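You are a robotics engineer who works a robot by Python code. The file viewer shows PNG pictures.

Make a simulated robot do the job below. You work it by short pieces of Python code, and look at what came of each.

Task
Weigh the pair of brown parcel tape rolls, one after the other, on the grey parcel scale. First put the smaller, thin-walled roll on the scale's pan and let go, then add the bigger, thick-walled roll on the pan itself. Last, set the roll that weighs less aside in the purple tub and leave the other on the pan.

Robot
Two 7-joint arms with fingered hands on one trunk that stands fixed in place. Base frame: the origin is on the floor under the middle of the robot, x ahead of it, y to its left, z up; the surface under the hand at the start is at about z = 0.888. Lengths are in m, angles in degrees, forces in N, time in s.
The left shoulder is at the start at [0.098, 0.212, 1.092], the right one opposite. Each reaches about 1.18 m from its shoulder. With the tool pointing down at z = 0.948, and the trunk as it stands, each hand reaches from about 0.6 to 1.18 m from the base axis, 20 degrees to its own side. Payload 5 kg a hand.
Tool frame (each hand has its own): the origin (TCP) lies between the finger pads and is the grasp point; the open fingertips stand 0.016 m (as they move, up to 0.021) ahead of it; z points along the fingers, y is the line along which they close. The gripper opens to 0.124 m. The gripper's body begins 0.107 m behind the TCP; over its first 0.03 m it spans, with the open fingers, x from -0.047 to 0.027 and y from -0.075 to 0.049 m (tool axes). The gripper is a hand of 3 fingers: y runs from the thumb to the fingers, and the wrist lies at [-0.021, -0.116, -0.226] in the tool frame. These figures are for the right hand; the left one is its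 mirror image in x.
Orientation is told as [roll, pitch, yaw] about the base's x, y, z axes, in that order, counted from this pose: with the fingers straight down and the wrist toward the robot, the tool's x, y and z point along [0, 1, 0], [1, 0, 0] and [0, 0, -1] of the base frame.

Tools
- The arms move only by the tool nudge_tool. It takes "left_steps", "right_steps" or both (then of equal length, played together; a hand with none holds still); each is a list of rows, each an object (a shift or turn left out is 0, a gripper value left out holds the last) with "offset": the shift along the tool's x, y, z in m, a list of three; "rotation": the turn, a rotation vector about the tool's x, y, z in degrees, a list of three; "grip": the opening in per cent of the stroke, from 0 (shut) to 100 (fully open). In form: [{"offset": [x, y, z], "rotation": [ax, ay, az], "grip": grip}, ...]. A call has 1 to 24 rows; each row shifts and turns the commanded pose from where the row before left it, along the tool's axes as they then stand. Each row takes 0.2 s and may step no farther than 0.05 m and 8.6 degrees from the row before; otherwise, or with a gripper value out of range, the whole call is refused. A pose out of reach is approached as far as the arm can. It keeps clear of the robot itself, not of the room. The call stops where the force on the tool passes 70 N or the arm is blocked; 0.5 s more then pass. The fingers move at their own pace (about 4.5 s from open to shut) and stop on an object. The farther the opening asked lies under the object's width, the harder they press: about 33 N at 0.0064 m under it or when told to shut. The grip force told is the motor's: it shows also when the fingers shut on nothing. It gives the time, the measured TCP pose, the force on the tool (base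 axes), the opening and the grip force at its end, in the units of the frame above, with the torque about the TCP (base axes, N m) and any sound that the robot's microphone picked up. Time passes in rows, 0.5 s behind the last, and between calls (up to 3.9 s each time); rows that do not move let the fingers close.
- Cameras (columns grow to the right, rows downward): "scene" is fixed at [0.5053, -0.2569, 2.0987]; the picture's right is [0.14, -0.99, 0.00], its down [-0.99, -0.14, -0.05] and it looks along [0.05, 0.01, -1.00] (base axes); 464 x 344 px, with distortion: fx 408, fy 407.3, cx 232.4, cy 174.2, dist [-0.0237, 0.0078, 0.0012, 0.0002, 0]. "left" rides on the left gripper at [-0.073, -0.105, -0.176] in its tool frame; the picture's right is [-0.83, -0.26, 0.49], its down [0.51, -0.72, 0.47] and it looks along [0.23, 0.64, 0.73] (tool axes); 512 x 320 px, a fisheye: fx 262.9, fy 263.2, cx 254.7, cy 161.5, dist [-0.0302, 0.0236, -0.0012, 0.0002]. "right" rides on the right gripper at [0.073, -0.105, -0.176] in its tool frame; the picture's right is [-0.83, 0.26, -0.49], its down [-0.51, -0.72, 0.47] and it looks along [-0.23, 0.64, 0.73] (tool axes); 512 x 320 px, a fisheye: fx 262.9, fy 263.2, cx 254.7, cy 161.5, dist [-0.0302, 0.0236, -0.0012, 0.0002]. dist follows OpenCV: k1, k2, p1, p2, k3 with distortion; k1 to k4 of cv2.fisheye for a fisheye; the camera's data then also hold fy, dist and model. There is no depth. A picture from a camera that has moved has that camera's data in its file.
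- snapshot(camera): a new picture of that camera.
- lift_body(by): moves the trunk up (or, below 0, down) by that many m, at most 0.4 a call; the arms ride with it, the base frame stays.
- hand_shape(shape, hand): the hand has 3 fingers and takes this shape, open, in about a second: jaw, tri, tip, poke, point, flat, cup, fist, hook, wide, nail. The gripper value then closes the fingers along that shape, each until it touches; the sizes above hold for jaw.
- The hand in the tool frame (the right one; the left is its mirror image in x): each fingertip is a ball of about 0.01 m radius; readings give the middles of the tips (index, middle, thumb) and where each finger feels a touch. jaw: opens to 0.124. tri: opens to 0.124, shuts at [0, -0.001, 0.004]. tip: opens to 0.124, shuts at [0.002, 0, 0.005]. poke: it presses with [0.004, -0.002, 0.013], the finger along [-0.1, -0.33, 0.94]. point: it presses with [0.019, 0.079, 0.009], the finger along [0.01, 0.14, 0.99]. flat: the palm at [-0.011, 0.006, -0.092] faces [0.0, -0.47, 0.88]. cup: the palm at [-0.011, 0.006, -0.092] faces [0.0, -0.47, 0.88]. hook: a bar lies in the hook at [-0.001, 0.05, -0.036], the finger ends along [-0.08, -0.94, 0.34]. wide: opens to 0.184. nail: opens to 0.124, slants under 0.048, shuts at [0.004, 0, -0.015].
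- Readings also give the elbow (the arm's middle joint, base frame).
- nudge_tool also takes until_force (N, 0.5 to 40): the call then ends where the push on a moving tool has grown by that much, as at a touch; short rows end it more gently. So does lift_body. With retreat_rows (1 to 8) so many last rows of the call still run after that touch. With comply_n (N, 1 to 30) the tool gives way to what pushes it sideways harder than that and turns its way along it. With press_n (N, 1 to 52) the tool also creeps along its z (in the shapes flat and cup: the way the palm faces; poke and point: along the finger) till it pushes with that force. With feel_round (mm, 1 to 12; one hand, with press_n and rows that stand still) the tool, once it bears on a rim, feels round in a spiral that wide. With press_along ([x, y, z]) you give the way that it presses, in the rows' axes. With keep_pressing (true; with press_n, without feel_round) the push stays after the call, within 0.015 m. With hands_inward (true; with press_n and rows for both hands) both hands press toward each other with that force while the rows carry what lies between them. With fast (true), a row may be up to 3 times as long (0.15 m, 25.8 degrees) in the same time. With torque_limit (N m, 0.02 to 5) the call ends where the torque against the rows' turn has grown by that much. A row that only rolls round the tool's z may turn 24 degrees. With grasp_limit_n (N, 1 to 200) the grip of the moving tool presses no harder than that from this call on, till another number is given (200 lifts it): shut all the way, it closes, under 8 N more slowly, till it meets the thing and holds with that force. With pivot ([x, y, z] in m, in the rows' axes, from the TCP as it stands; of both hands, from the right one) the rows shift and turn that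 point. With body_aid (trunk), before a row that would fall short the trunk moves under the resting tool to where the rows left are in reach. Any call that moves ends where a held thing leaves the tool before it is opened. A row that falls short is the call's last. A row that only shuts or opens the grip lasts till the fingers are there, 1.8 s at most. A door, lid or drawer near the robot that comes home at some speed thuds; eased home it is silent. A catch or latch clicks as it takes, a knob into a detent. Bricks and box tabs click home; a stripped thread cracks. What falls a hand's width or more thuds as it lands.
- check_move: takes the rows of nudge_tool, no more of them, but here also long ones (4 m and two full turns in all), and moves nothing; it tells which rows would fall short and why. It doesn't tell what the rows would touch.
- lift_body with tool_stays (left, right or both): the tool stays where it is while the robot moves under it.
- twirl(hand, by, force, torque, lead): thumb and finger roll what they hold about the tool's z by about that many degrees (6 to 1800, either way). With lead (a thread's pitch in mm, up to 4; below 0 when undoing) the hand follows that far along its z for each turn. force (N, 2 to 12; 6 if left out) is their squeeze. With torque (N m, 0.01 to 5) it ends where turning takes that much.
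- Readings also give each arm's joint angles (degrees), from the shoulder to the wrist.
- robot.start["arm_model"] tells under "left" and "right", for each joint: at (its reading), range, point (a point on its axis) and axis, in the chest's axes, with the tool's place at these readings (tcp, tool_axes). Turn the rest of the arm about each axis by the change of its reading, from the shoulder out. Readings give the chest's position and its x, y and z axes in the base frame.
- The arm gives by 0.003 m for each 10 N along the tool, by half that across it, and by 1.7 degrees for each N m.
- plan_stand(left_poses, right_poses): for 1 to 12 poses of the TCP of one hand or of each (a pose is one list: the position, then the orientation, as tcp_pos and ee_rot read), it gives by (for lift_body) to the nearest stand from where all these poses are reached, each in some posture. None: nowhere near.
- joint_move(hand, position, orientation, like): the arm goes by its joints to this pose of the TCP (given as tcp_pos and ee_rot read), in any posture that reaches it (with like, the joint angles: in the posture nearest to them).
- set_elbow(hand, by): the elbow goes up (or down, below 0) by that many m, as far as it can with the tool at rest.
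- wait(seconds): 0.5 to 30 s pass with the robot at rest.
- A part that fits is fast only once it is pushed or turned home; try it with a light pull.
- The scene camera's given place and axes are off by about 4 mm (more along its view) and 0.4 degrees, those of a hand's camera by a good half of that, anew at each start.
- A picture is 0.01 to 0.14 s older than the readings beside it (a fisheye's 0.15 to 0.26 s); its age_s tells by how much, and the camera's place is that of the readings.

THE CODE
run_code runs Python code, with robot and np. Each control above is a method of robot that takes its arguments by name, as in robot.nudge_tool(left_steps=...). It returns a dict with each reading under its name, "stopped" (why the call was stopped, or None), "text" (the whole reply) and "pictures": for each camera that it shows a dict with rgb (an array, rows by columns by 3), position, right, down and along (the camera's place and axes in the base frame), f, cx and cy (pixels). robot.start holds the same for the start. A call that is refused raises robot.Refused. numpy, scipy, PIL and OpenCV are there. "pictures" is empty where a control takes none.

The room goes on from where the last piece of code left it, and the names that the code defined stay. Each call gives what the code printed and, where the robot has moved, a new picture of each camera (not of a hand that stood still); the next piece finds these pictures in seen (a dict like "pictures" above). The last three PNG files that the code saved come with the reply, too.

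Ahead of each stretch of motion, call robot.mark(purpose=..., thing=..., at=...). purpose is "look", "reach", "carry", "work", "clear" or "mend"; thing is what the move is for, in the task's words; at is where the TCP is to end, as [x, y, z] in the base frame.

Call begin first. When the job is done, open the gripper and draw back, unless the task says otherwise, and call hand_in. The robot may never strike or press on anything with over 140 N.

Request:
begin()

```text
The code runs in /workdir/runs/start0.
time: 0.0
left_tcp_pos: [0.6943, 0.0011, 1.2963]
left_ee_rot: [0.0, 0.1, 0.0]
left_wrist_force: [-0.3, -0.9, -1.1]
left_torque: [-0.03, -0.02, -0.02]
left_opening: 0.1234
left_gripper_force: 0.0
left_shape: jaw
left_fingertips: [[-0.0083, 0.0712, 0.004], [0.0158, 0.0704, 0.0049], [-0.0001, -0.0714, 0.0016]]
left_joint angles: [144.6, 23.0, -58.0, 95.6, 74.0, -115.2, 64.2]
left_elbow: [0.5189, 0.3723, 1.2546]
right_tcp_pos: [0.6243, -0.5723, 1.3144]
right_ee_rot: [0.1, 0.0, 0.1]
right_wrist_force: [0.5, 0.1, -0.2]
right_torque: [0.02, 0.03, -0.04]
right_opening: 0.1238
right_gripper_force: 0.1
right_shape: jaw
right_fingertips: [[0.0088, 0.0708, 0.003], [-0.0159, 0.0725, 0.0052], [0.0003, -0.0717, 0.0025]]
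right_joint angles: [36.3, 115.8, 29.4, 86.9, 111.2, -81.6, 9.6]
right_elbow: [0.1248, -0.634, 1.3168]
trunk travel left (down, up): [-0.281, 0.283]
chest position: [0.0817, -0.0007, 1.1037]
chest axes: [[0.8102, -0.0002, -0.5862], [0.0002, 1.0, 0.0], [0.5862, -0.0001, 0.8102]]
at 0 s; pictures: scene, right, left
```

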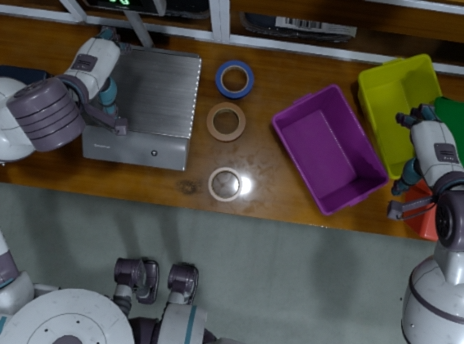

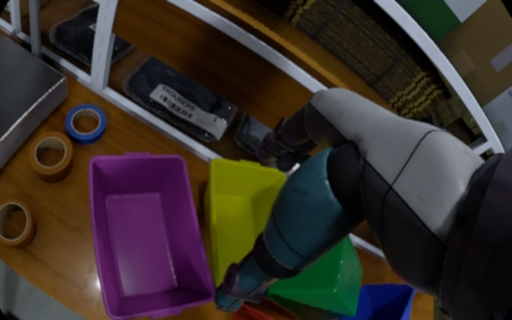

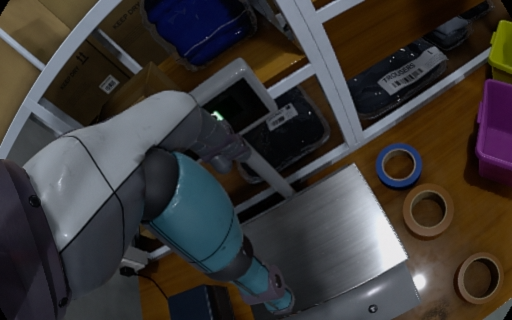

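```python
from PIL import Image
import cv2, os
print(robot.start.keys())
for k,p in robot.start['pictures'].items():
    print(k,{a:b for a,b in p.items() if a!='rgb'})
print(robot.start['arm_model'])
def save(p,name,box=None,s=3):
    im=Image.fromarray(np.asarray(p['rgb']).astype(np.uint8))
    if box: im=im.crop(box)
    im=im.resize((int(im.width*s),int(im.height*s)),Image.BICUBIC)
    im.save(name)
P0=robot.start['pictures']
save(P0['scene'],'scene0.png',s=3)
save(P0['left'],'left0.png',s=3)
save(P0['right'],'right0.png',s=3)
```

```text
dict_keys(['stopped', 'text', 'time', 'left_tcp_pos', 'left_ee_rot', 'left_wrist_force', 'left_torque', 'left_opening', 'left_gripper_force', 'left_shape', 'left_fingertips', 'left_joint angles', 'left_elbow', 'right_tcp_pos', 'right_ee_rot', 'right_wrist_force', 'right_torque', 'right_opening', 'right_gripper_force', 'right_shape', 'right_fingertips', 'right_joint angles', 'right_elbow', 'trunk travel left (down, up)', 'chest position', 'chest axes', 'pictures', 'arm_model'])
scene {'position': array([ 0.5053, -0.2569,  2.0987]), 'right': array([ 0.139 , -0.9903,  0.    ]), 'down': array([-0.9888, -0.1388, -0.0545]), 'along': array([ 0.0539,  0.0076, -0.9985]), 'f': 408.0, 'cx': 232.4, 'cy': 174.2, 'fy': 407.3, 'dist': array([-0.0237,  0.0078,  0.0012,  0.0002,  0.    ]), 'model': 'radial', 'age_s': 0.035}
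right {'position': array([ 0.5197, -0.4999,  1.4902]), 'right': array([ 0.262 , -0.8295,  0.4932]), 'down': array([-0.7209, -0.508 , -0.4713]), 'along': array([ 0.6415, -0.232 , -0.7312]), 'f': 262.9, 'cx': 254.7, 'cy': 161.5, 'fy': 263.2, 'dist': array([-0.0302,  0.0236, -0.0012,  0.0002]), 'model': 'fisheye', 'age_s': 0.22}
left {'position': array([ 0.5876, -0.0732,  1.4719]), 'right': array([-0.2631, -0.8303, -0.4912]), 'down': array([-0.7219,  0.5072, -0.4708]), 'along': array([ 0.64  ,  0.2307, -0.7329]), 'f': 262.9, 'cx': 254.7, 'cy': 161.5, 'fy': 263.2, 'dist': array([-0.0302,  0.0236, -0.0012,  0.0002]), 'model': 'fisheye', 'age_s': 0.177}
{'left': {'at': [144.56, 22.98, -57.98, 95.55, 74.01, -115.17, 64.18], 'range': [[-66.0, 170.0], [-23.0, 147.0], [-147.0, 147.0], [2.0, 144.0], [-164.0, 164.0], [-115.0, 115.0], [-172.0, 172.0]], 'point': [[0.02, 0.1279, 0.0], [0.02, 0.2117, 0.0], [0.0966, 0.2678, 0.1077], [0.2667, 0.3705, 0.3796], [0.2439, 0.2666, 0.4793], [0.1566, 0.0219, 0.63], [0.2092, 0.0219, 0.6138]], 'axis': [[0.0, -1.0, 0.0], [-0.8148, 0.0, 0.5798], [-0.5338, -0.3904, -0.7501], [0.8109, -0.4881, -0.3229], [0.2906, 0.8147, -0.5018], [-0.265, -0.4354, -0.8604], [-0.9557, 0.0001, 0.2943]], 'slides': [False, False, False, False, False, False, False], 'tcp': [0.3826, 0.0006, 0.5151], 'tool_axes': [[0.0002, 1.0, 0.0001], [0.8102, -0.0002, 0.5861], [0.5861, 0.0, -0.8102]]}, 'right': {'at': [36.32, 115.85, 29.4, 86.9, 111.23, -81.63, 9.63], 'range': [[-66.0, 170.0], [-23.0, 147.0], [-147.0, 147.0], [2.0, 144.0], [-164.0, 164.0], [-115.0, 115.0], [-172.0, 172.0]], 'point': [[0.02, -0.128, 0.0], [0.02, -0.2117, 0.0], [-0.0171, -0.3409, 0.0504], [-0.0877, -0.6346, 0.1994], [-0.0377, -0.644, 0.336], [0.0901, -0.5944, 0.6031], [0.1427, -0.5944, 0.587]], 'axis': [[0.0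, -1.0, 0.0], [-0.8057, 0.0, -0.5923], [-0.2582, -0.9, 0.3513], [-0.8599, 0.3798, 0.341], [0.4257, 0.165, 0.8897], [0.0488, -0.986, 0.1596], [0.9559, -0.0002, -0.2937]], 'slides': [False, False, False, False, False, False, False], 'tcp': [0.3162, -0.5731, 0.4885], 'tool_axes': [[0.0003, 1.0, 0.0003], [0.8099, -0.0005, 0.5866], [0.5866, 0.0001, -0.8099]]}}
at 0 s; pictures: scene0.png, left0.png, right0.png
```

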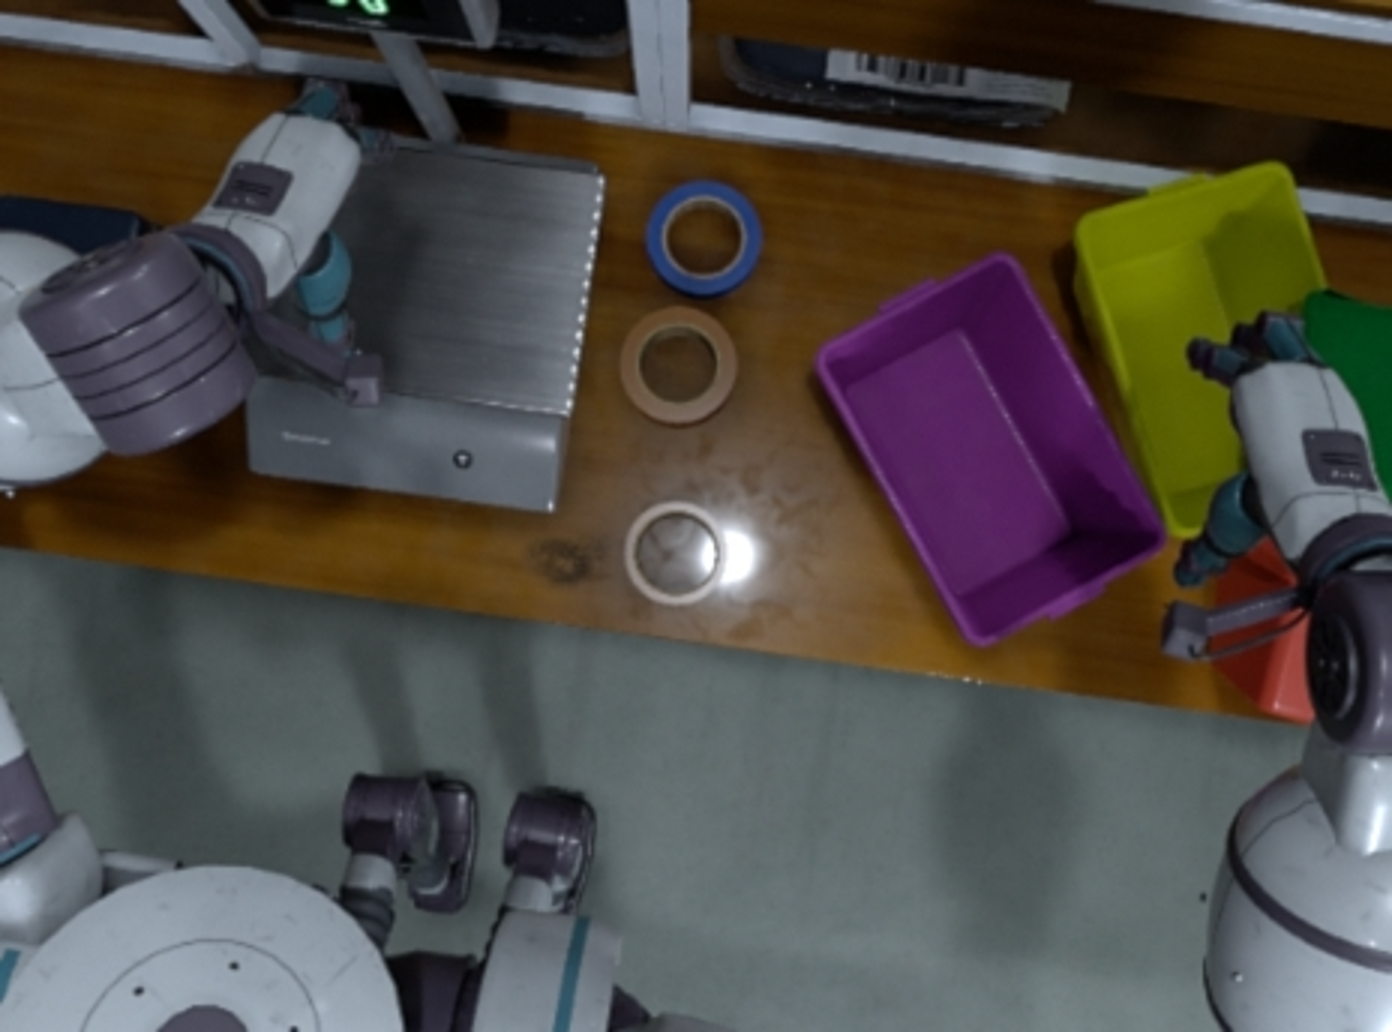

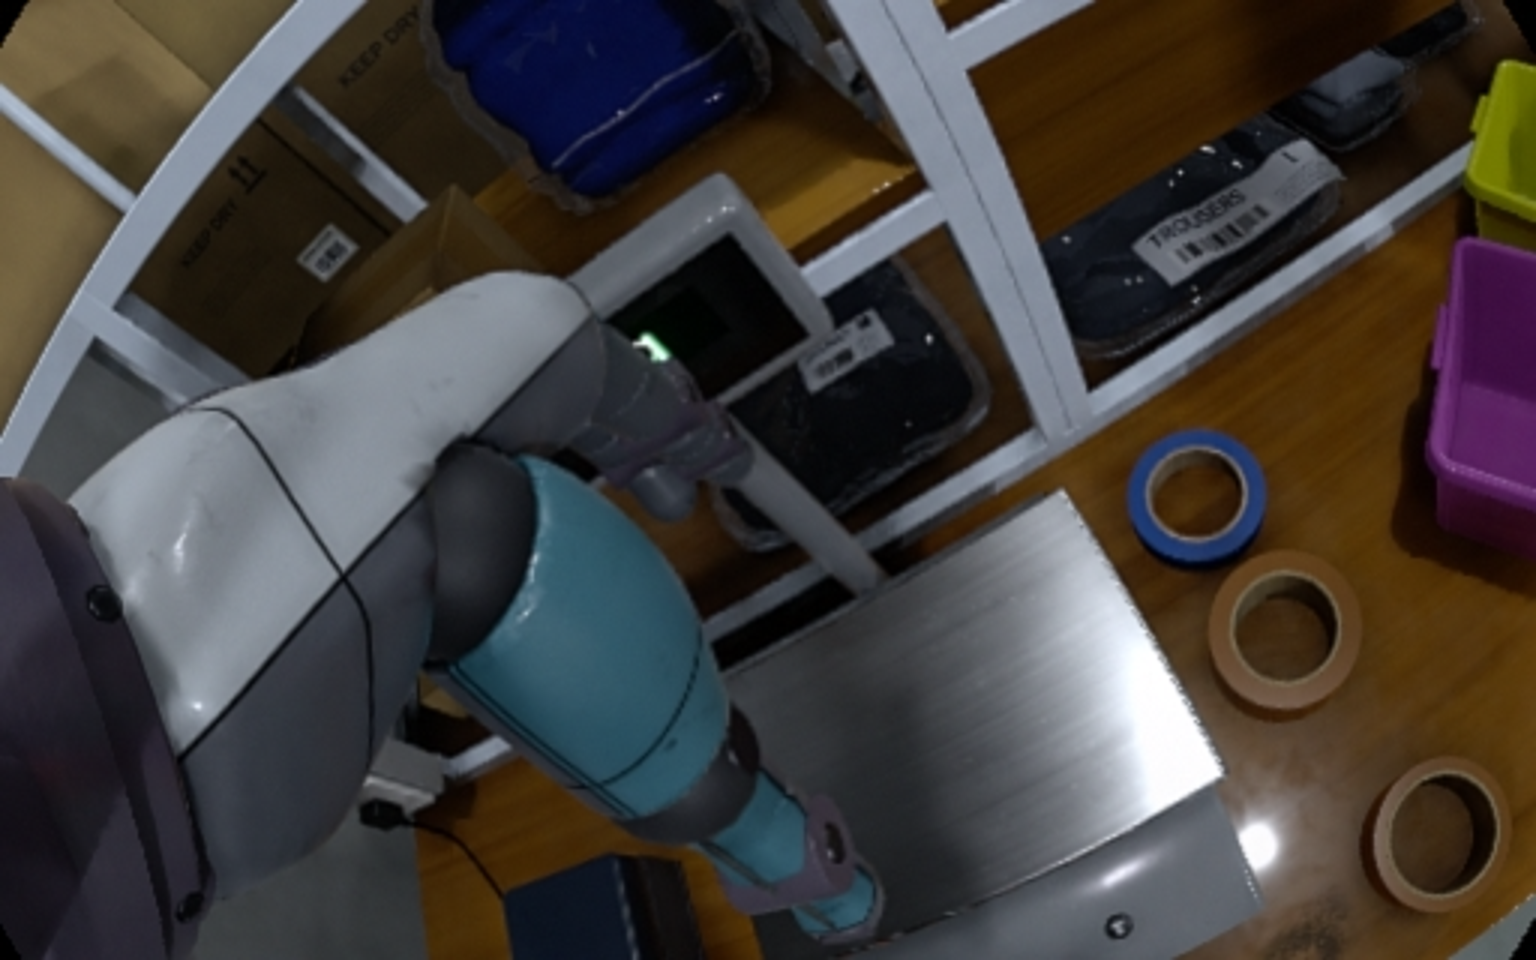

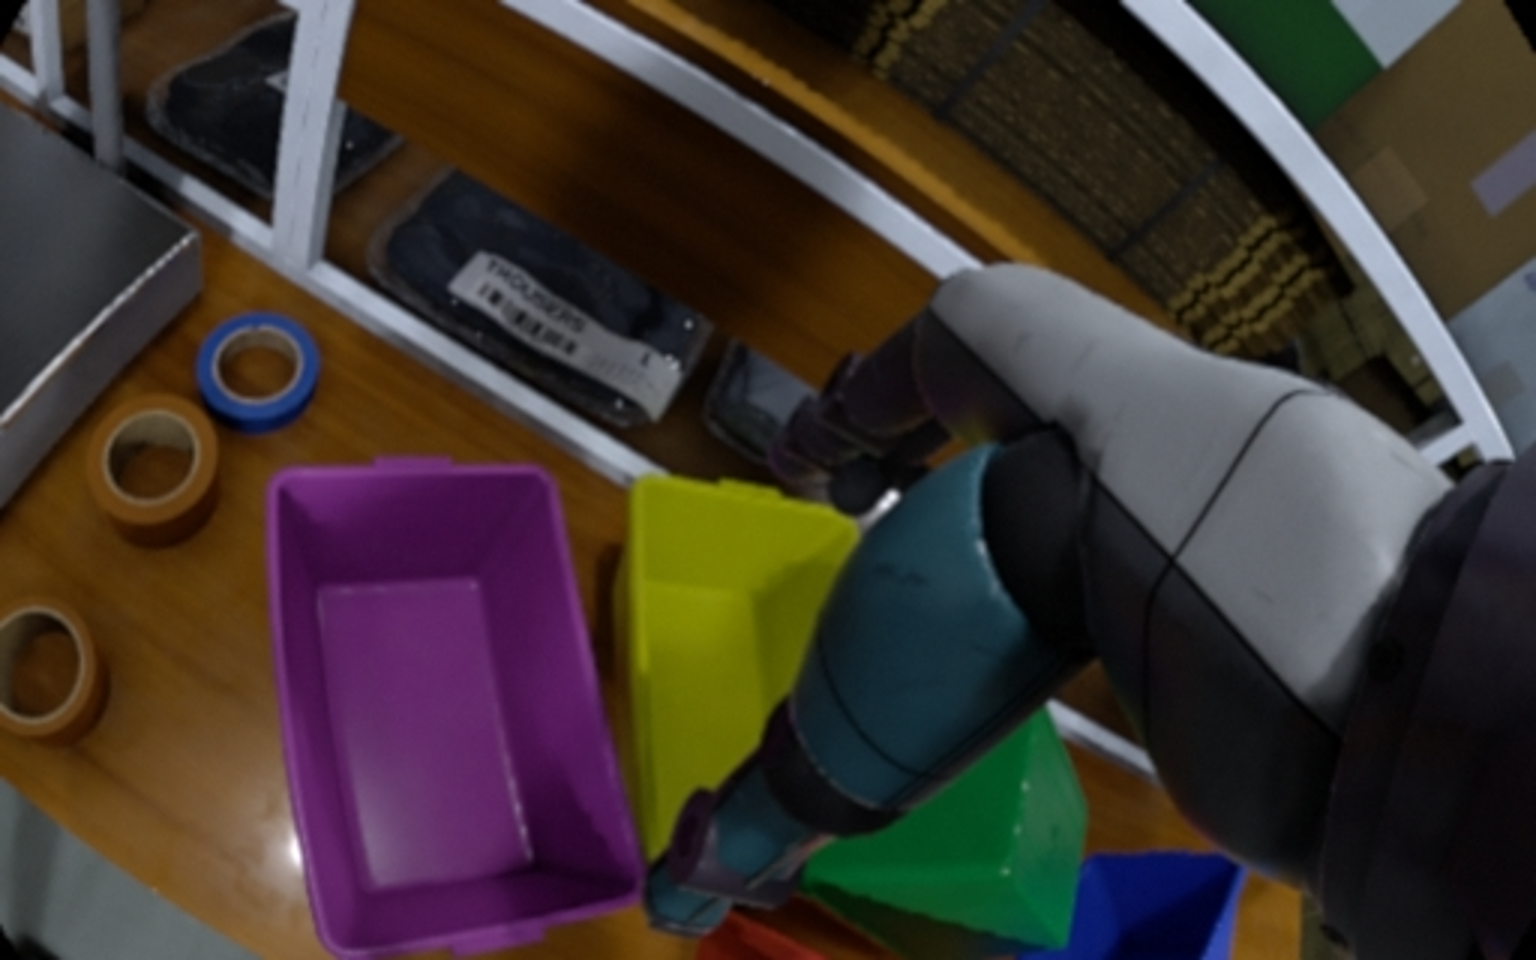

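```python
def KD(p):
    return np.array([[p['f'],0,p['cx']],[0,p['fy'],p['cy']],[0,0,1.]]), np.array(p['dist'],float)
def Rc(p): return np.array([p['right'],p['down'],p['along']],float)
def ray(p,uv):
    K,D=KD(p); pt=np.array(uv,float).reshape(-1,1,2)
    if p['model']=='fisheye': n=cv2.fisheye.undistortPoints(pt,K,D)
    else: n=cv2.undistortPoints(pt,K,D)
    n=n.reshape(-1,2); d=np.c_[n,np.ones(len(n))]@Rc(p)
    d/=np.linalg.norm(d,axis=1)[:,None]
    return d[0] if len(d)==1 else d
def proj(p,X):
    K,D=KD(p); X=np.array(X,float).reshape(-1,3); c=(X-p['position'])@Rc(p).T
    if p['model']=='fisheye':
        r=np.hypot(c[:,0],c[:,1]); th=np.arctan2(r,c[:,2])
        td=th*(1+D[0]*th**2+D[1]*th**4+D[2]*th**6+D[3]*th**8)
        uv=np.c_[p['f']*td*c[:,0]/r+p['cx'],p['fy']*td*c[:,1]/r+p['cy']]
    else:
        uv,_=cv2.projectPoints(c,np.zeros(3),np.zeros(3),K,D); uv=uv.reshape(-1,2)
    return uv[0] if len(uv)==1 else uv
def onz(p,uv,z):
    d=ray(p,uv); o=np.array(p['position'])
    if d.ndim==1: return o+d*(z-o[2])/d[2]
    return o+d*((z-o[2])/d[:,2])[:,None]
def tri(*obs):
    A=np.zeros((3,3)); b=np.zeros(3); L=[]
    for p,uv in obs:
        d=ray(p,uv); o=np.array(p['position']); M=np.eye(3)-np.outer(d,d); A+=M; b+=M@o; L.append((M,o))
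    X=np.linalg.solve(A,b)
    return np.round(X,4),[round(float(np.linalg.norm(M@(X-o))),4) for M,o in L]
def u3(x,y,s=3,o=(0,0)): return ((x+.5)/s-.5+o[0],(y+.5)/s-.5+o[1])
S,L,R=P0['scene'],P0['left'],P0['right']
print('small',tri((S,u3(676,553)),(L,u3(1441,834)),(R,u3(35,665))))
print('big',tri((S,u3(679,364)),(L,u3(1286,629)),(R,u3(151,457))))
print('blue',tri((S,u3(704,236)),(L,u3(1197,493)),(R,u3(258,364))))
print('pan far right',tri((S,u3(603,174)),(L,u3(1062,490)),(R,u3(197,233))))
print('pan near right',tri((S,u3(570,413)),(L,u3(1223,772))))
print('button',tri((S,u3(462,459)),(L,u3(1119,926))))
print('tub far-left',tri((S,u3(818,358)),(L,u3(1460,240)),(R,u3(272,472))))
print('tub far-right',tri((S,u3(1008,254)),(R,u3(548,468))))
print('tub near-right',tri((S,u3(1165,545)),(R,u3(642,898))))
print('tub near-left',tri((S,u3(978,645)),(R,u3(328,955))))
print('tub floor',tri((S,u3(962,330)),(R,u3(476,580))),tri((S,u3(1069,535)),(R,u3(531,863))),tri((S,u3(960,595)),(R,u3(372,888))))
print('pole base',tri((S,u3(447,140)),(L,u3(868,582)),(R,u3(110,165))))
print('disp lower right',tri((S,u3(490,45)),(L,u3(832,335))))
save(S,'s_rolls.png',box=(190,50,270,215),s=7)
save(L,'l_rolls.png',box=(360,130,512,320),s=6)
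save(R,'r_rolls.png',box=(0,90,130,260),s=6)
```

```text
small (array([ 0.532 , -0.2342,  0.9351]), [0.0062, 0.0041, 0.0027])
big (array([ 0.7114, -0.2113,  0.9347]), [0.0069, 0.0054, 0.0015])
blue (array([ 0.8462, -0.2179,  0.9106]), [0.007, 0.0058, 0.0015])
pan far right (array([ 0.8705, -0.1197,  0.9866]), [0.0057, 0.0063, 0.0007])
pan near right (array([ 0.6424, -0.1204,  1.0077]), [0.0045, 0.0045])
button (array([ 0.5888, -0.0345,  1.0309]), [0.0021, 0.0021])
tub far-left (array([ 0.7084, -0.3493,  1.1484]), [0.0263, 0.0488, 0.0448])
tub far-right (array([ 0.8452, -0.4919,  1.0107]), [0.0, 0.0])
tub near-right (array([ 0.6144, -0.7101,  0.8892]), [0.001, 0.001])
tub near-left (array([ 0.4875, -0.506 ,  1.031 ]), [0.0046, 0.0046])
tub floor (array([ 0.8035, -0.4847,  0.8709]), [0.001, 0.001]) (array([ 0.6159, -0.6335,  0.8185]), [0.0009, 0.0009]) (array([ 0.5354, -0.5198,  0.8596]), [0.0019, 0.0019])
pole base (array([0.8942, 0.0368, 0.9654]), [0.0013, 0.0016, 0.0007])
disp lower right (array([ 0.8907, -0.0464,  1.1994]), [0.0027, 0.0027])
at 0 s; pictures: s_rolls.png, l_rolls.png, r_rolls.png
```

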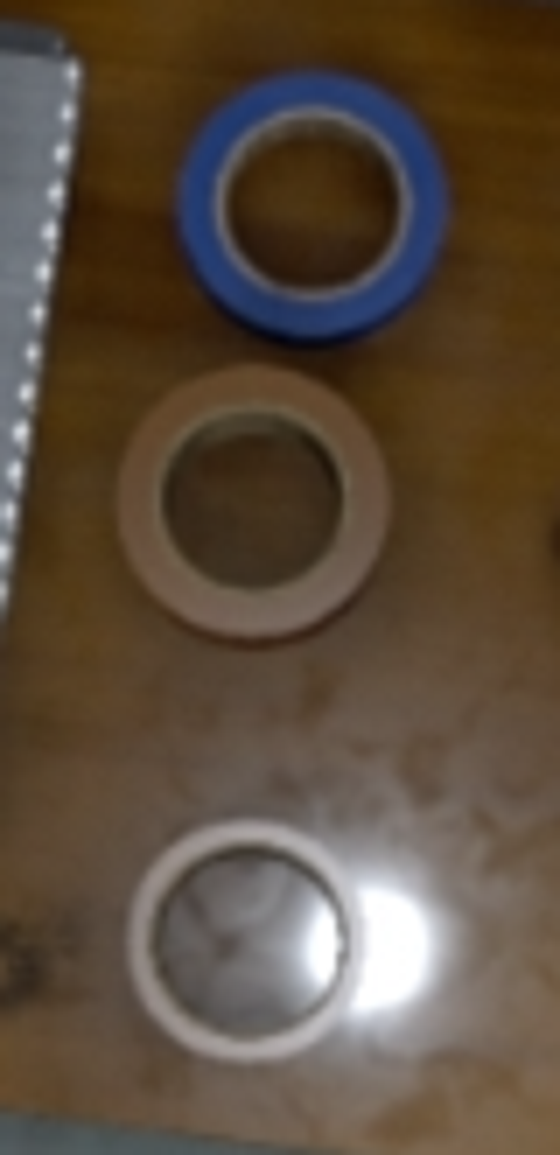

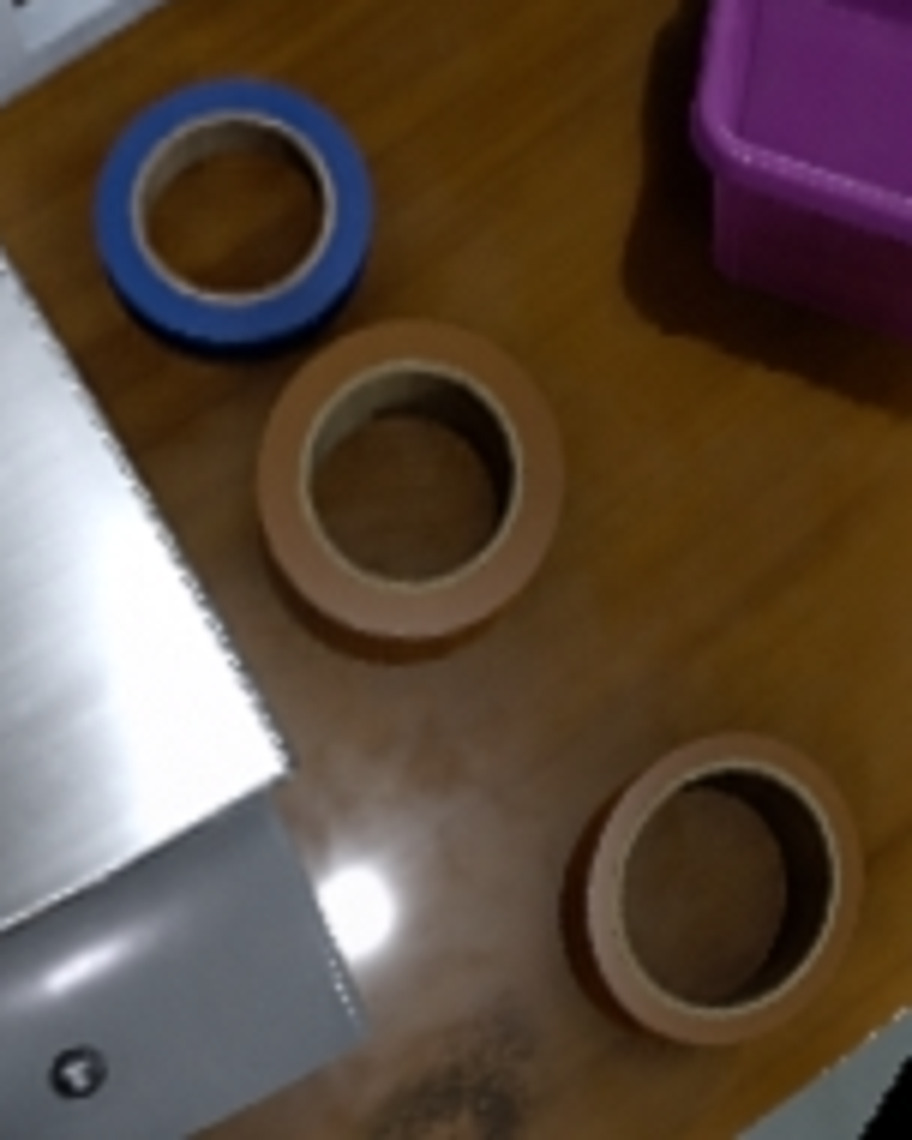

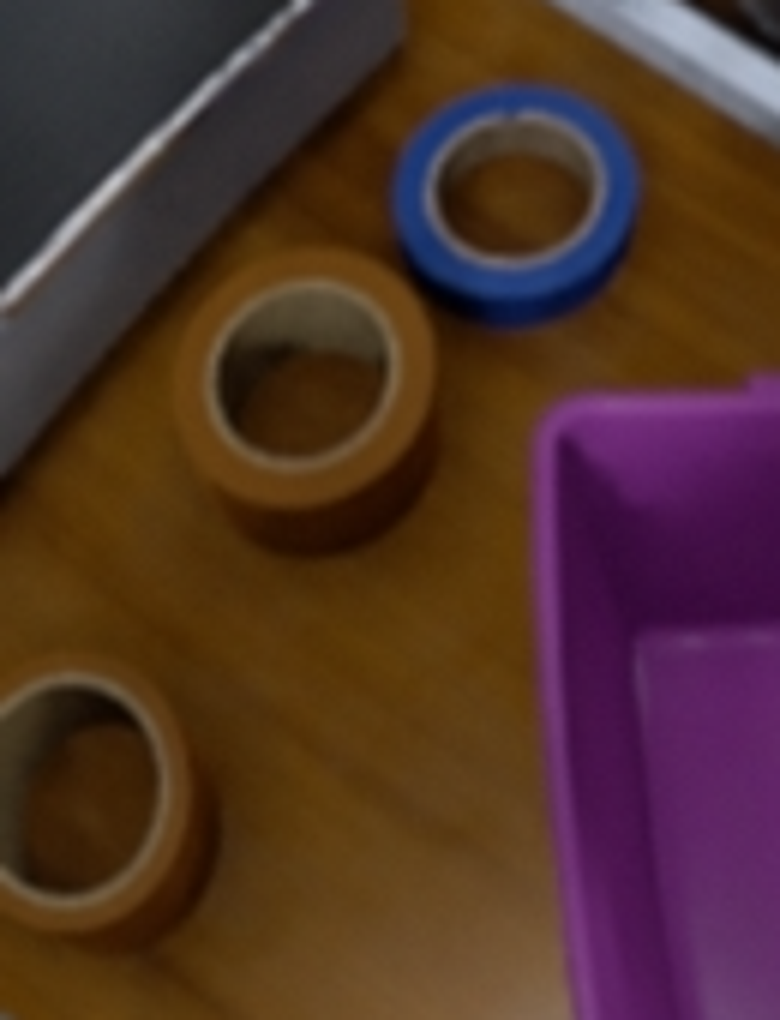

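```python
from scipy.spatial.transform import Rotation as Ro, Slerp
from scipy.optimize import least_squares, minimize
from scipy import ndimage as ndi
def avg(cam,n=6):
    ps=[robot.snapshot(camera=cam)['pictures'][cam] for _ in range(n)]
    p=dict(ps[-1]); p['rgb']=np.mean([q['rgb'].astype(float) for q in ps],0); return p
S,L,R=avg('scene'),avg('left'),avg('right')
def circ(c,r,n=90,a0=0,a1=360):
    a=np.radians(np.linspace(a0,a1,n,endpoint=False)); return np.c_[c[0]+r*np.cos(a),c[1]+r*np.sin(a),np.full(n,c[2])]
def ortho(p,z,xr,yr,res=0.0005):
    xs=np.arange(xr[1],xr[0],-res); ys=np.arange(yr[1],yr[0],-res)
    X,Y=np.meshgrid(xs,ys,indexing='ij')
    uv=proj(p,np.c_[X.ravel(),Y.ravel(),np.full(X.size,z)]).astype(np.float32)
    return cv2.remap(np.asarray(p['rgb']).astype(np.float32),uv[:,0].reshape(X.shape),uv[:,1].reshape(X.shape),cv2.INTER_CUBIC)
def samp(p,X):
    uv=proj(p,X); im=np.asarray(p['rgb']).astype(float)
    ok=(uv[:,0]>0)&(uv[:,0]<im.shape[1]-1)&(uv[:,1]>0)&(uv[:,1]<im.shape[0]-1)
    return np.stack([ndi.map_coordinates(im[...,k],[uv[:,1],uv[:,0]],order=1,mode='nearest') for k in range(3)],1),ok
def fitcore(p,c0,z,r0=0.0395):
    def sc(v):
        c=(v[0],v[1],z); a,ok=samp(p,circ(c,v[2])); b,_=samp(p,circ(c,v[2]-0.0035)); d,_=samp(p,circ(c,v[2]+0.0035))
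        return -np.mean(np.clip((2*a-b-d)[ok][:,1:].mean(1),-60,60))
    best=min(((sc([c0[0]+dx,c0[1]+dy,r0]),c0[0]+dx,c0[1]+dy) for dx in np.arange(-.012,.0121,.002) for dy in np.arange(-.012,.0121,.002)))
    r=minimize(lambda v:sc(v/1000),np.array([best[1],best[2],r0])*1000,method='Nelder-Mead',options=dict(initial_simplex=np.array([best[1],best[2],r0])*1000+np.r_[np.zeros((1,3)),np.eye(3)]))
    return np.round(r.x/1000,4),round(-r.fun,1)
for nm,c,z in [('small',(0.532,-0.234),0.936),('big',(0.711,-0.211),0.936),('blue',(0.846,-0.218),0.912)]:
    print(nm,[ (k,fitcore(p,c,z)) for k,p in (('S',S),('L',L),('R',R))])
ims=[ortho(p,0.936,(0.45,0.93),(-0.37,-0.09),0.0006) for p in (S,L,R)]
Image.fromarray(np.clip(np.hstack(ims)*1.4,0,255).astype(np.uint8)).save('ortho.png')
def g(p,gam=0.7):
    q=dict(p); q['rgb']=255*(np.clip(p['rgb'],0,255)/255.)**gam; return q
save(g(S),'s_scale.png',box=(60,0,220,180),s=6)
save(g(L),'l_scale.png',box=(180,40,440,320),s=4)
for yaw in (-60,-40,-20,0,20,40,60,90):
    for nm,pos in (('small',[0.532,-0.234,0.92]),('big',[0.711,-0.211,0.92]),('pan1',[0.715,-0.05,1.03]),('pan2',[0.76,0.085,1.03]),('tub',[0.67,-0.52,0.925])):
        r=robot.plan_stand(right_poses=[pos+[0,0,yaw]])
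        print(yaw,nm,r.get('by'),end=' | ')
    print()
print(r['text'])
```

```text
small [('S', (array([ 0.5325, -0.2258,  0.0394]), np.float64(21.8))), ('L', (array([ 0.5273, -0.2374,  0.0398]), np.float64(53.8))), ('R', (array([ 0.5303, -0.2352,  0.0392]), np.float64(51.6)))]
big [('S', (array([ 0.7173, -0.2073,  0.0395]), np.float64(30.2))), ('L', (array([ 0.7077, -0.2139,  0.0395]), np.float64(55.5))), ('R', (array([ 0.7102, -0.2118,  0.0392]), np.float64(38.5)))]
blue [('S', (array([ 0.8507, -0.2137,  0.0397]), np.float64(43.4))), ('L', (array([ 0.8417, -0.2208,  0.04  ]), np.float64(55.5))), ('R', (array([ 0.844 , -0.218 ,  0.0397]), np.float64(32.3)))]
-60 small 0.0 | -60 big 0.0 | -60 pan1 0.1 | -60 pan2 0.1 | -60 tub 0.0 | 
-40 small -0.2 | -40 big 0.0 | -40 pan1 -0.1 | -40 pan2 0.1 | -40 tub 0.0 | 
-20 small -0.2 | -20 big 0.0 | -20 pan1 -0.1 | -20 pan2 0.1 | -20 tub 0.0 | 
0 small -0.2 | 0 big 0.0 | 0 pan1 0.0 | 0 pan2 0.0 | 0 tub 0.0 | 
20 small -0.1 | 20 big 0.0 | 20 pan1 0.0 | 20 pan2 0.0 | 20 tub 0.0 | 
40 small 0.0 | 40 big 0.0 | 40 pan1 0.0 | 40 pan2 0.0 | 40 tub 0.0 | 
60 small 0.0 | 60 big 0.0 | 60 pan1 0.0 | 60 pan2 0.0 | 60 tub 0.0 | 
90 small 0.0 | 90 big 0.0 | 90 pan1 0.0 | 90 pan2 0.1 | 90 tub 0.0 | 
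by: 0.0
at 0 s; pictures: scene, ortho.png, s_scale.png, l_scale.png
```

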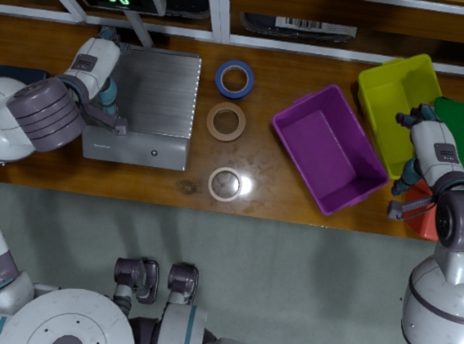

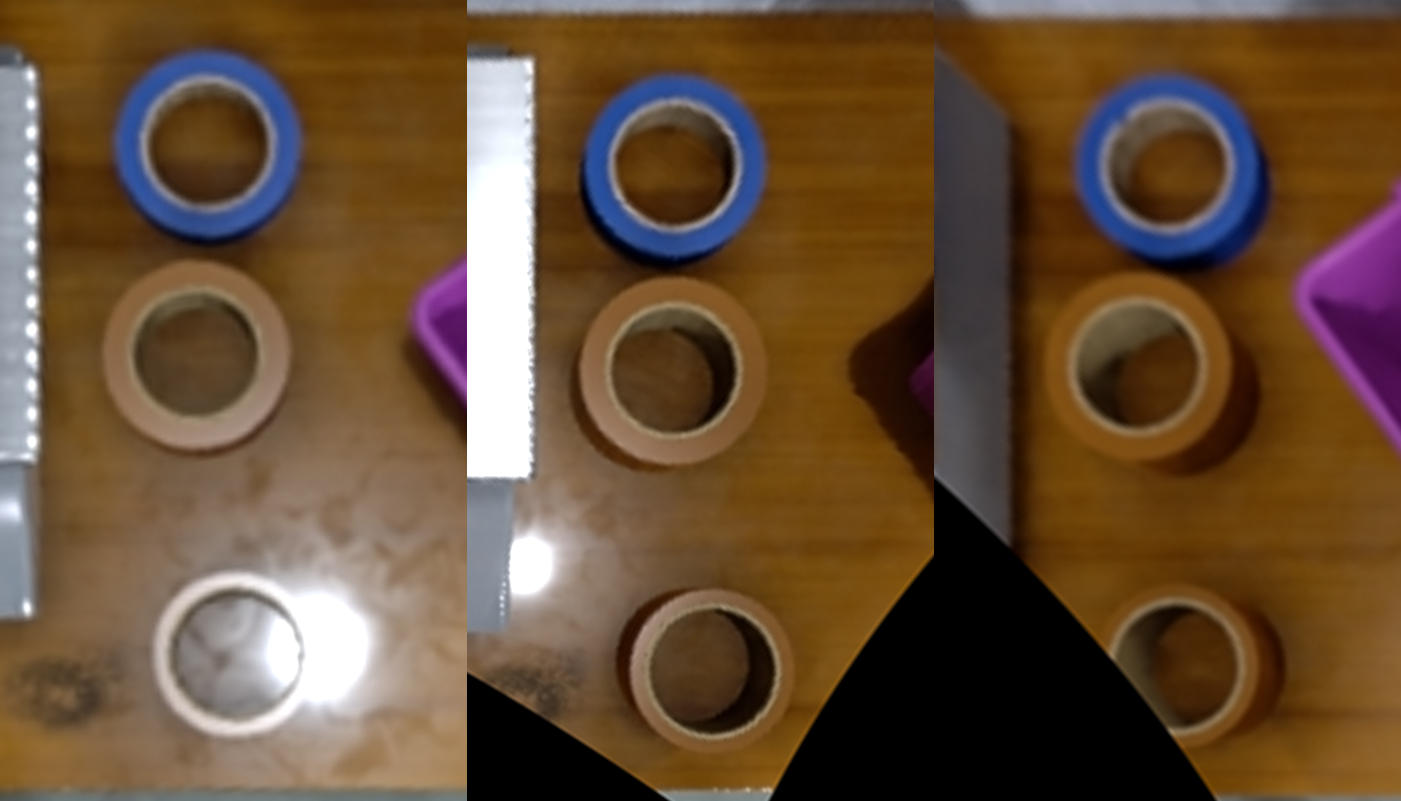

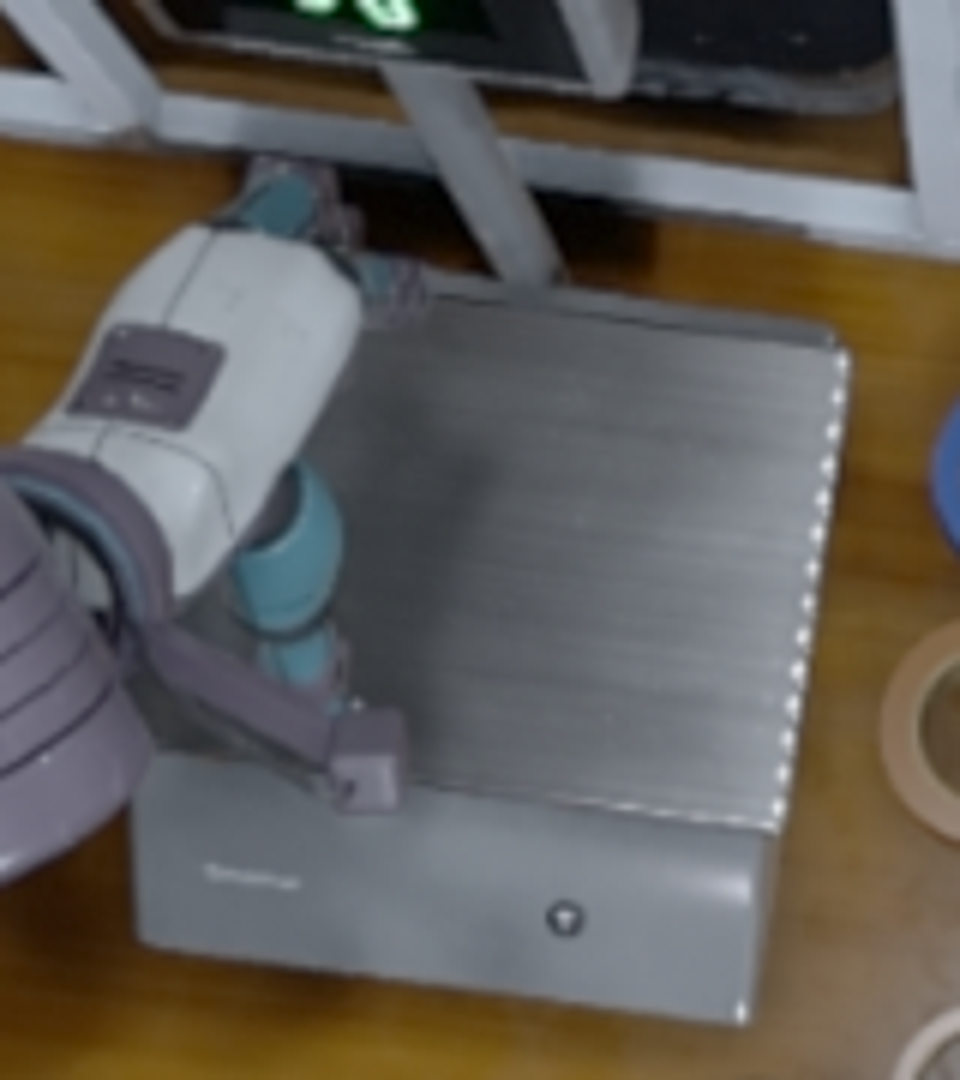

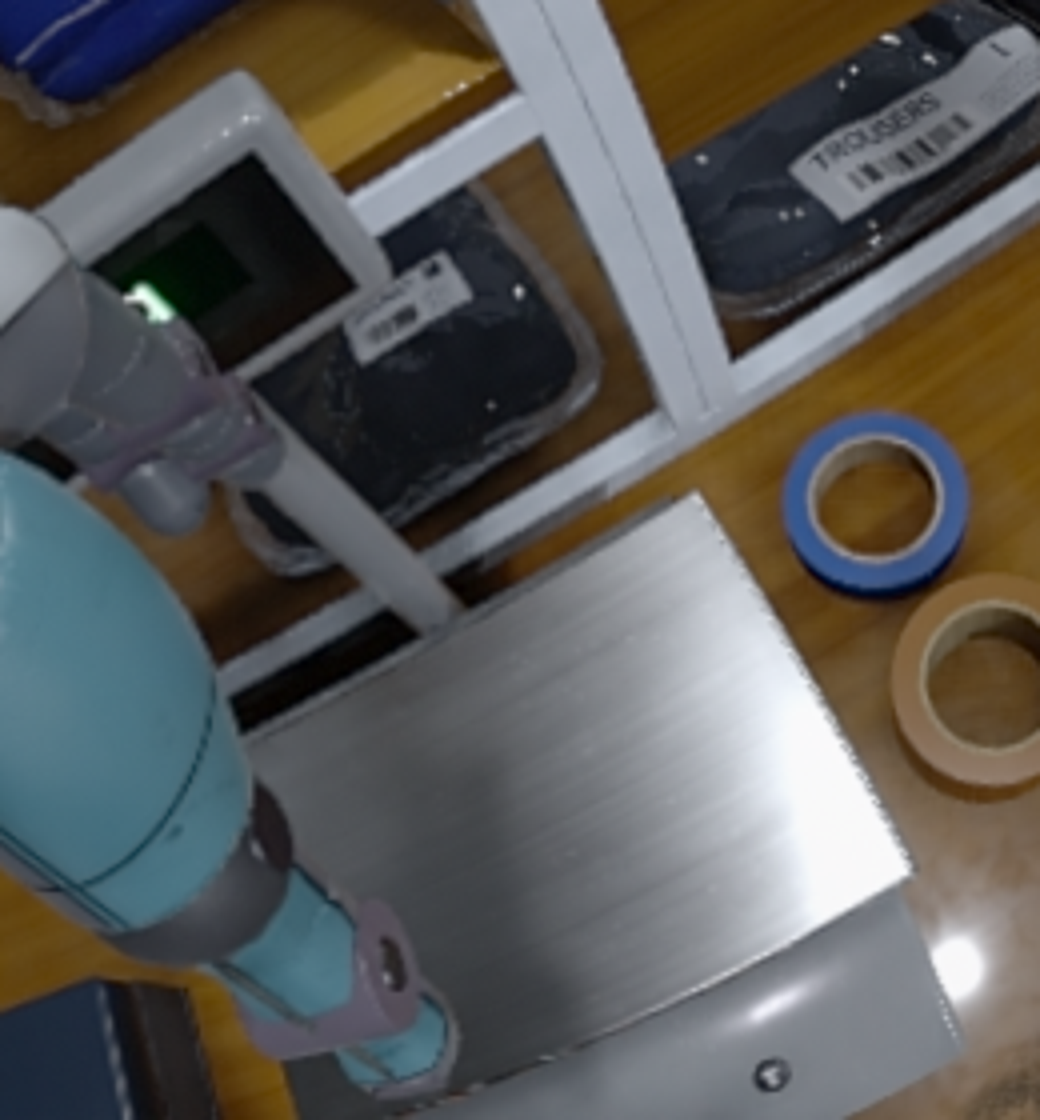

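```python
np.set_printoptions(precision=4,suppress=True,linewidth=160)
for z in (0.97,0.98,0.99,1.0):
    print(z,'L',onz(L,u3(696,492,4,(180,40)),z),onz(L,u3(912,870,4,(180,40)),z),'R',onz(R,u3(197,233),z),onz(R,u3(2,425),z),'S',onz(S,u3(848,352,6,(60,0)),z),onz(S,u3(782,830,6,(60,0)),z),onz(S,u3(150,750,6,(60,0)),z))
print('scale foot R',onz(R,u3(400,45,6,(0,90)),0.892),onz(R,u3(2,478,6,(0,90)),0.892))
print('tub corner',tri((L,u3(700,135,6,(360,130))),(R,u3(545,408,6,(0,90)))))
for z in (0.99,1.0,1.01,1.02):
    print(z,[onz(R,u3(*q),z)[:2] for q in ((272,472),(548,468),(642,898),(328,955))],[onz(S,u3(*q),z)[:2] for q in ((816,360),(1005,254),(1165,540),(978,645))])
print('floor',[onz(R,u3(*q),0.891)[:2] for q in ((320,588),(476,580),(531,863),(372,888))],[onz(S,u3(*q),0.891)[:2] for q in ((848,385),(962,330),(1069,535),(960,595))])
# outer radii
for nm,c in (('small',(0.5273,-0.2374,0.936)),('big',(0.7077,-0.2139,0.936))):
    rs=np.arange(0.042,0.062,0.001)
    print(nm,[(round(r,3),int(samp(L,circ(c,r))[0][:,0].mean())) for r in rs])

R0=np.array([[0,1,0],[1,0,0],[0,0,-1.]]).T
def Rm(rpy): return Ro.from_euler('xyz',rpy,degrees=True).as_matrix()@R0
st=dict(robot.start)
def pose(h): return np.array(st[h+'_tcp_pos'],float),np.array(st[h+'_ee_rot'],float)
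def torows(Ps,Rs,grips=None):
    rows=[]
    for i in range(1,len(Ps)):
        row={'offset':(Rs[i-1].T@(Ps[i]-Ps[i-1])).tolist(),'rotation':Ro.from_matrix(Rs[i-1].T@Rs[i]).as_rotvec(degrees=True).tolist()}
        if grips is not None and grips[i-1] is not None: row['grip']=float(grips[i-1])
        rows.append(row)
    return rows
def curve(pts,blend):
    pts=[np.array(p,float) for p in pts]; out=[pts[0]]
    bl=blend if hasattr(blend,'__len__') else [blend]*len(pts)
    for i in range(1,len(pts)-1):
        a,b,c=pts[i-1],pts[i],pts[i+1]; la,lc=np.linalg.norm(a-b),np.linalg.norm(c-b)
        da=min(bl[i-1],la*(1 if i==1 else .5)); dc=min(bl[i-1],lc*(1 if i==len(pts)-2 else .5))
        p0=b+(a-b)/la*da; p2=b+(c-b)/lc*dc
        for t in np.linspace(0,1,30): out.append((1-t)**2*p0+2*t*(1-t)*b+t*t*p2)
    out.append(pts[-1]); return np.array(out)
def prof(n,ramp=0.28):
    t=(np.arange(n)+.5)/n; v=np.minimum(1,np.minimum(t,1-t)/ramp); s=np.r_[0,np.cumsum(v)]; return s/s[-1]
def path(p0,r0,pts,r1,n,blend=0.06,rs=(0,1)):
    C=curve([p0]+list(pts),blend); d=np.r_[0,np.cumsum(np.linalg.norm(np.diff(C,axis=0),axis=1))]
    s=prof(n); Ps=np.stack([np.interp(s*d[-1],d,C[:,k]) for k in range(3)],1)
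    sl=Slerp([0,1],Ro.from_matrix([Rm(r0),Rm(r1)])); Rs=sl(np.clip((s-rs[0])/(rs[1]-rs[0]),0,1)).as_matrix()
    return Ps,Rs
def chk(h,poses):
    p,r=pose(h); Ps=[p]+[np.array(q[:3],float) for q in poses]; Rs=[Rm(r)]+[Rm(q[3:]) for q in poses]
    return robot.check_move(**{h+'_steps':torows(Ps,Rs)})['text']
for y1,y2 in ((40,38),(55,38),(45,-35)):
    seq=[[0.529,-0.236,1.02,0,0,y1],[0.529,-0.236,0.918,0,0,y1],[0.529,-0.236,1.06,0,0,y1],[0.73,-0.04,1.06,0,0,y1],[0.73,-0.04,1.01,0,0,y1],[0.73,-0.04,1.10,0,0,y1],
     [0.709,-0.212,1.10,0,0,y2],[0.709,-0.212,0.92,0,0,y2],[0.709,-0.212,1.1,0,0,y2],[0.75,0.1,1.1,0,0,y2],[0.75,0.1,1.01,0,0,y2],[0.75,0.1,1.1,0,0,y2],[0.73,-0.04,1.10,0,0,y1],[0.67,-0.52,1.10,0,0,20],[0.67,-0.52,0.92,0,0,20]]
    print(y1,y2,chk('right',seq))
print(chk('left',[[0.69,0.3,1.296,0,0,-20]]))
```

```text
0.97 L [ 0.8749 -0.1253  0.97  ] [ 0.6415 -0.1241  0.97  ] R [ 0.8829 -0.1068  0.97  ] [ 0.6447 -0.1091  0.97  ] S [ 0.8791 -0.1146  0.97  ] [ 0.6502 -0.117   0.97  ] [0.6469 0.181  0.97  ]
0.98 L [ 0.8692 -0.1242  0.98  ] [ 0.6404 -0.1231  0.98  ] R [ 0.876  -0.1143  0.98  ] [ 0.6423 -0.1166  0.98  ] S [ 0.8758 -0.1159  0.98  ] [ 0.6489 -0.1182  0.98  ] [0.6456 0.1771 0.98  ]
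0.99 L [ 0.8635 -0.1232  0.99  ] [ 0.6393 -0.1221  0.99  ] R [ 0.869  -0.1219  0.99  ] [ 0.6398 -0.1242  0.99  ] S [ 0.8725 -0.1172  0.99  ] [ 0.6477 -0.1195  0.99  ] [0.6444 0.1732 0.99  ]
1.0 L [ 0.8577 -0.1222  1.    ] [ 0.6383 -0.1211  1.    ] R [ 0.862  -0.1294  1.    ] [ 0.6374 -0.1317  1.    ] S [ 0.8691 -0.1184  1.    ] [ 0.6464 -0.1207  1.    ] [0.6431 0.1693 1.    ]
scale foot R [ 0.8828 -0.1067  0.892 ] [ 0.6087 -0.1068  0.892 ]
tub corner (array([ 0.7197, -0.3351,  1.023 ]), [0.0002, 0.0002])
0.99 [array([ 0.7345, -0.3225]), array([ 0.8592, -0.4915]), array([ 0.5988, -0.6757]), array([ 0.4798, -0.508 ])] [array([ 0.7288, -0.3343]), array([ 0.8513, -0.4936]), array([ 0.6095, -0.6708]), array([ 0.4914, -0.514 ])]
1.0 [array([ 0.7303, -0.3261]), array([ 0.8524, -0.4917]), array([ 0.5972, -0.6722]), array([ 0.4806, -0.5078])] [array([ 0.7268, -0.3336]), array([ 0.8481, -0.4915]), array([ 0.6086, -0.6671]), array([ 0.4915, -0.5117])]
1.01 [array([ 0.726 , -0.3296]), array([ 0.8456, -0.4918]), array([ 0.5956, -0.6687]), array([ 0.4814, -0.5077])] [array([ 0.7248, -0.3329]), array([ 0.845 , -0.4893]), array([ 0.6076, -0.6634]), array([ 0.4917, -0.5094])]
1.02 [array([ 0.7217, -0.3332]), array([ 0.8388, -0.492 ]), array([ 0.5941, -0.6652]), array([ 0.4822, -0.5075])] [array([ 0.7228, -0.3322]), array([ 0.8419, -0.4872]), array([ 0.6067, -0.6596]), array([ 0.4918, -0.5071])]
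floor [array([ 0.7159, -0.3785]), array([ 0.7935, -0.4845]), array([ 0.6048, -0.6186]), array([ 0.5328, -0.5189])] [array([ 0.7283, -0.3761]), array([ 0.7993, -0.4816]), array([ 0.6104, -0.6126]), array([ 0.5365, -0.5131])]
small [(np.float64(0.042), 94), (np.float64(0.043), 94), (np.float64(0.044), 95), (np.float64(0.045), 96), (np.float64(0.046), 97), (np.float64(0.047), 96), (np.float64(0.048), 93), (np.float64(0.049), 85), (np.float64(0.05), 74), (np.float64(0.051), 67), (np.float64(0.052), 64), (np.float64(0.053), 64), (np.float64(0.054), 65), (np.float64(0.055), 66), (np.float64(0.056), 67), (np.float64(0.057), 68), (np.float64(0.058), 70), (np.float64(0.059), 72), (np.float64(0.06), 74), (np.float64(0.061), 75)]
big [(np.float64(0.042), 99), (np.float64(0.043), 96), (np.float64(0.044), 95), (np.float64(0.045), 96), (np.float64(0.046), 97), (np.float64(0.047), 97), (np.float64(0.048), 98), (np.float64(0.049), 98), (np.float64(0.05), 98), (np.float64(0.051), 98), (np.float64(0.052), 98), (np.float64(0.053), 98), (np.float64(0.054), 96), (np.float64(0.055), 92), (np.float64(0.056), 83), (np.float64(0.057), 73), (np.float64(0.058), 66), (np.float64(0.059), 62), (np.float64(0.06), 61), (np.float64(0.061), 61)]
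40 38 right hand would fall short: row 10, 11, 12, 13 (row 10: joint 2 at its end (1 is at the shoulder); short by 0.061 m and 0.0 degrees; another posture of the arm reaches the last pose; with body_aid the robot looks for a place from which the rows are in reach)
right fingertips at the last pose, as now bent (base frame): [[0.734, -0.489, 0.915], [0.743, -0.512, 0.915], [0.603, -0.546, 0.917]]
55 38 right hand would fall short: row 10, 11, 12, 13 (row 10: joint 2 at its end (1 is at the shoulder); short by 0.062 m and 0.0 degrees; another posture of the arm reaches the last pose; with body_aid the robot looks for a place from which the rows are in reach)
right fingertips at the last pose, as now bent (base frame): [[0.734, -0.489, 0.915], [0.743, -0.512, 0.914], [0.602, -0.546, 0.917]]
45 -35 right hand would fall short: row 10, 11, 12, 13 (row 10: the arm would meet the other arm; short by 0.207 m and 0.0 degrees; another posture of the arm reaches the last pose; with body_aid the robot looks for a place from which the rows are in reach)
right fingertips at the last pose, as now bent (base frame): [[0.734, -0.489, 0.915], [0.743, -0.512, 0.914], [0.602, -0.546, 0.917]]
every row is in reach
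left fingertips at the last pose, as now bent (base frame): [[0.753, 0.267, 1.292], [0.762, 0.29, 1.291], [0.622, 0.324, 1.294]]
at 0 s; pictures: scene
```

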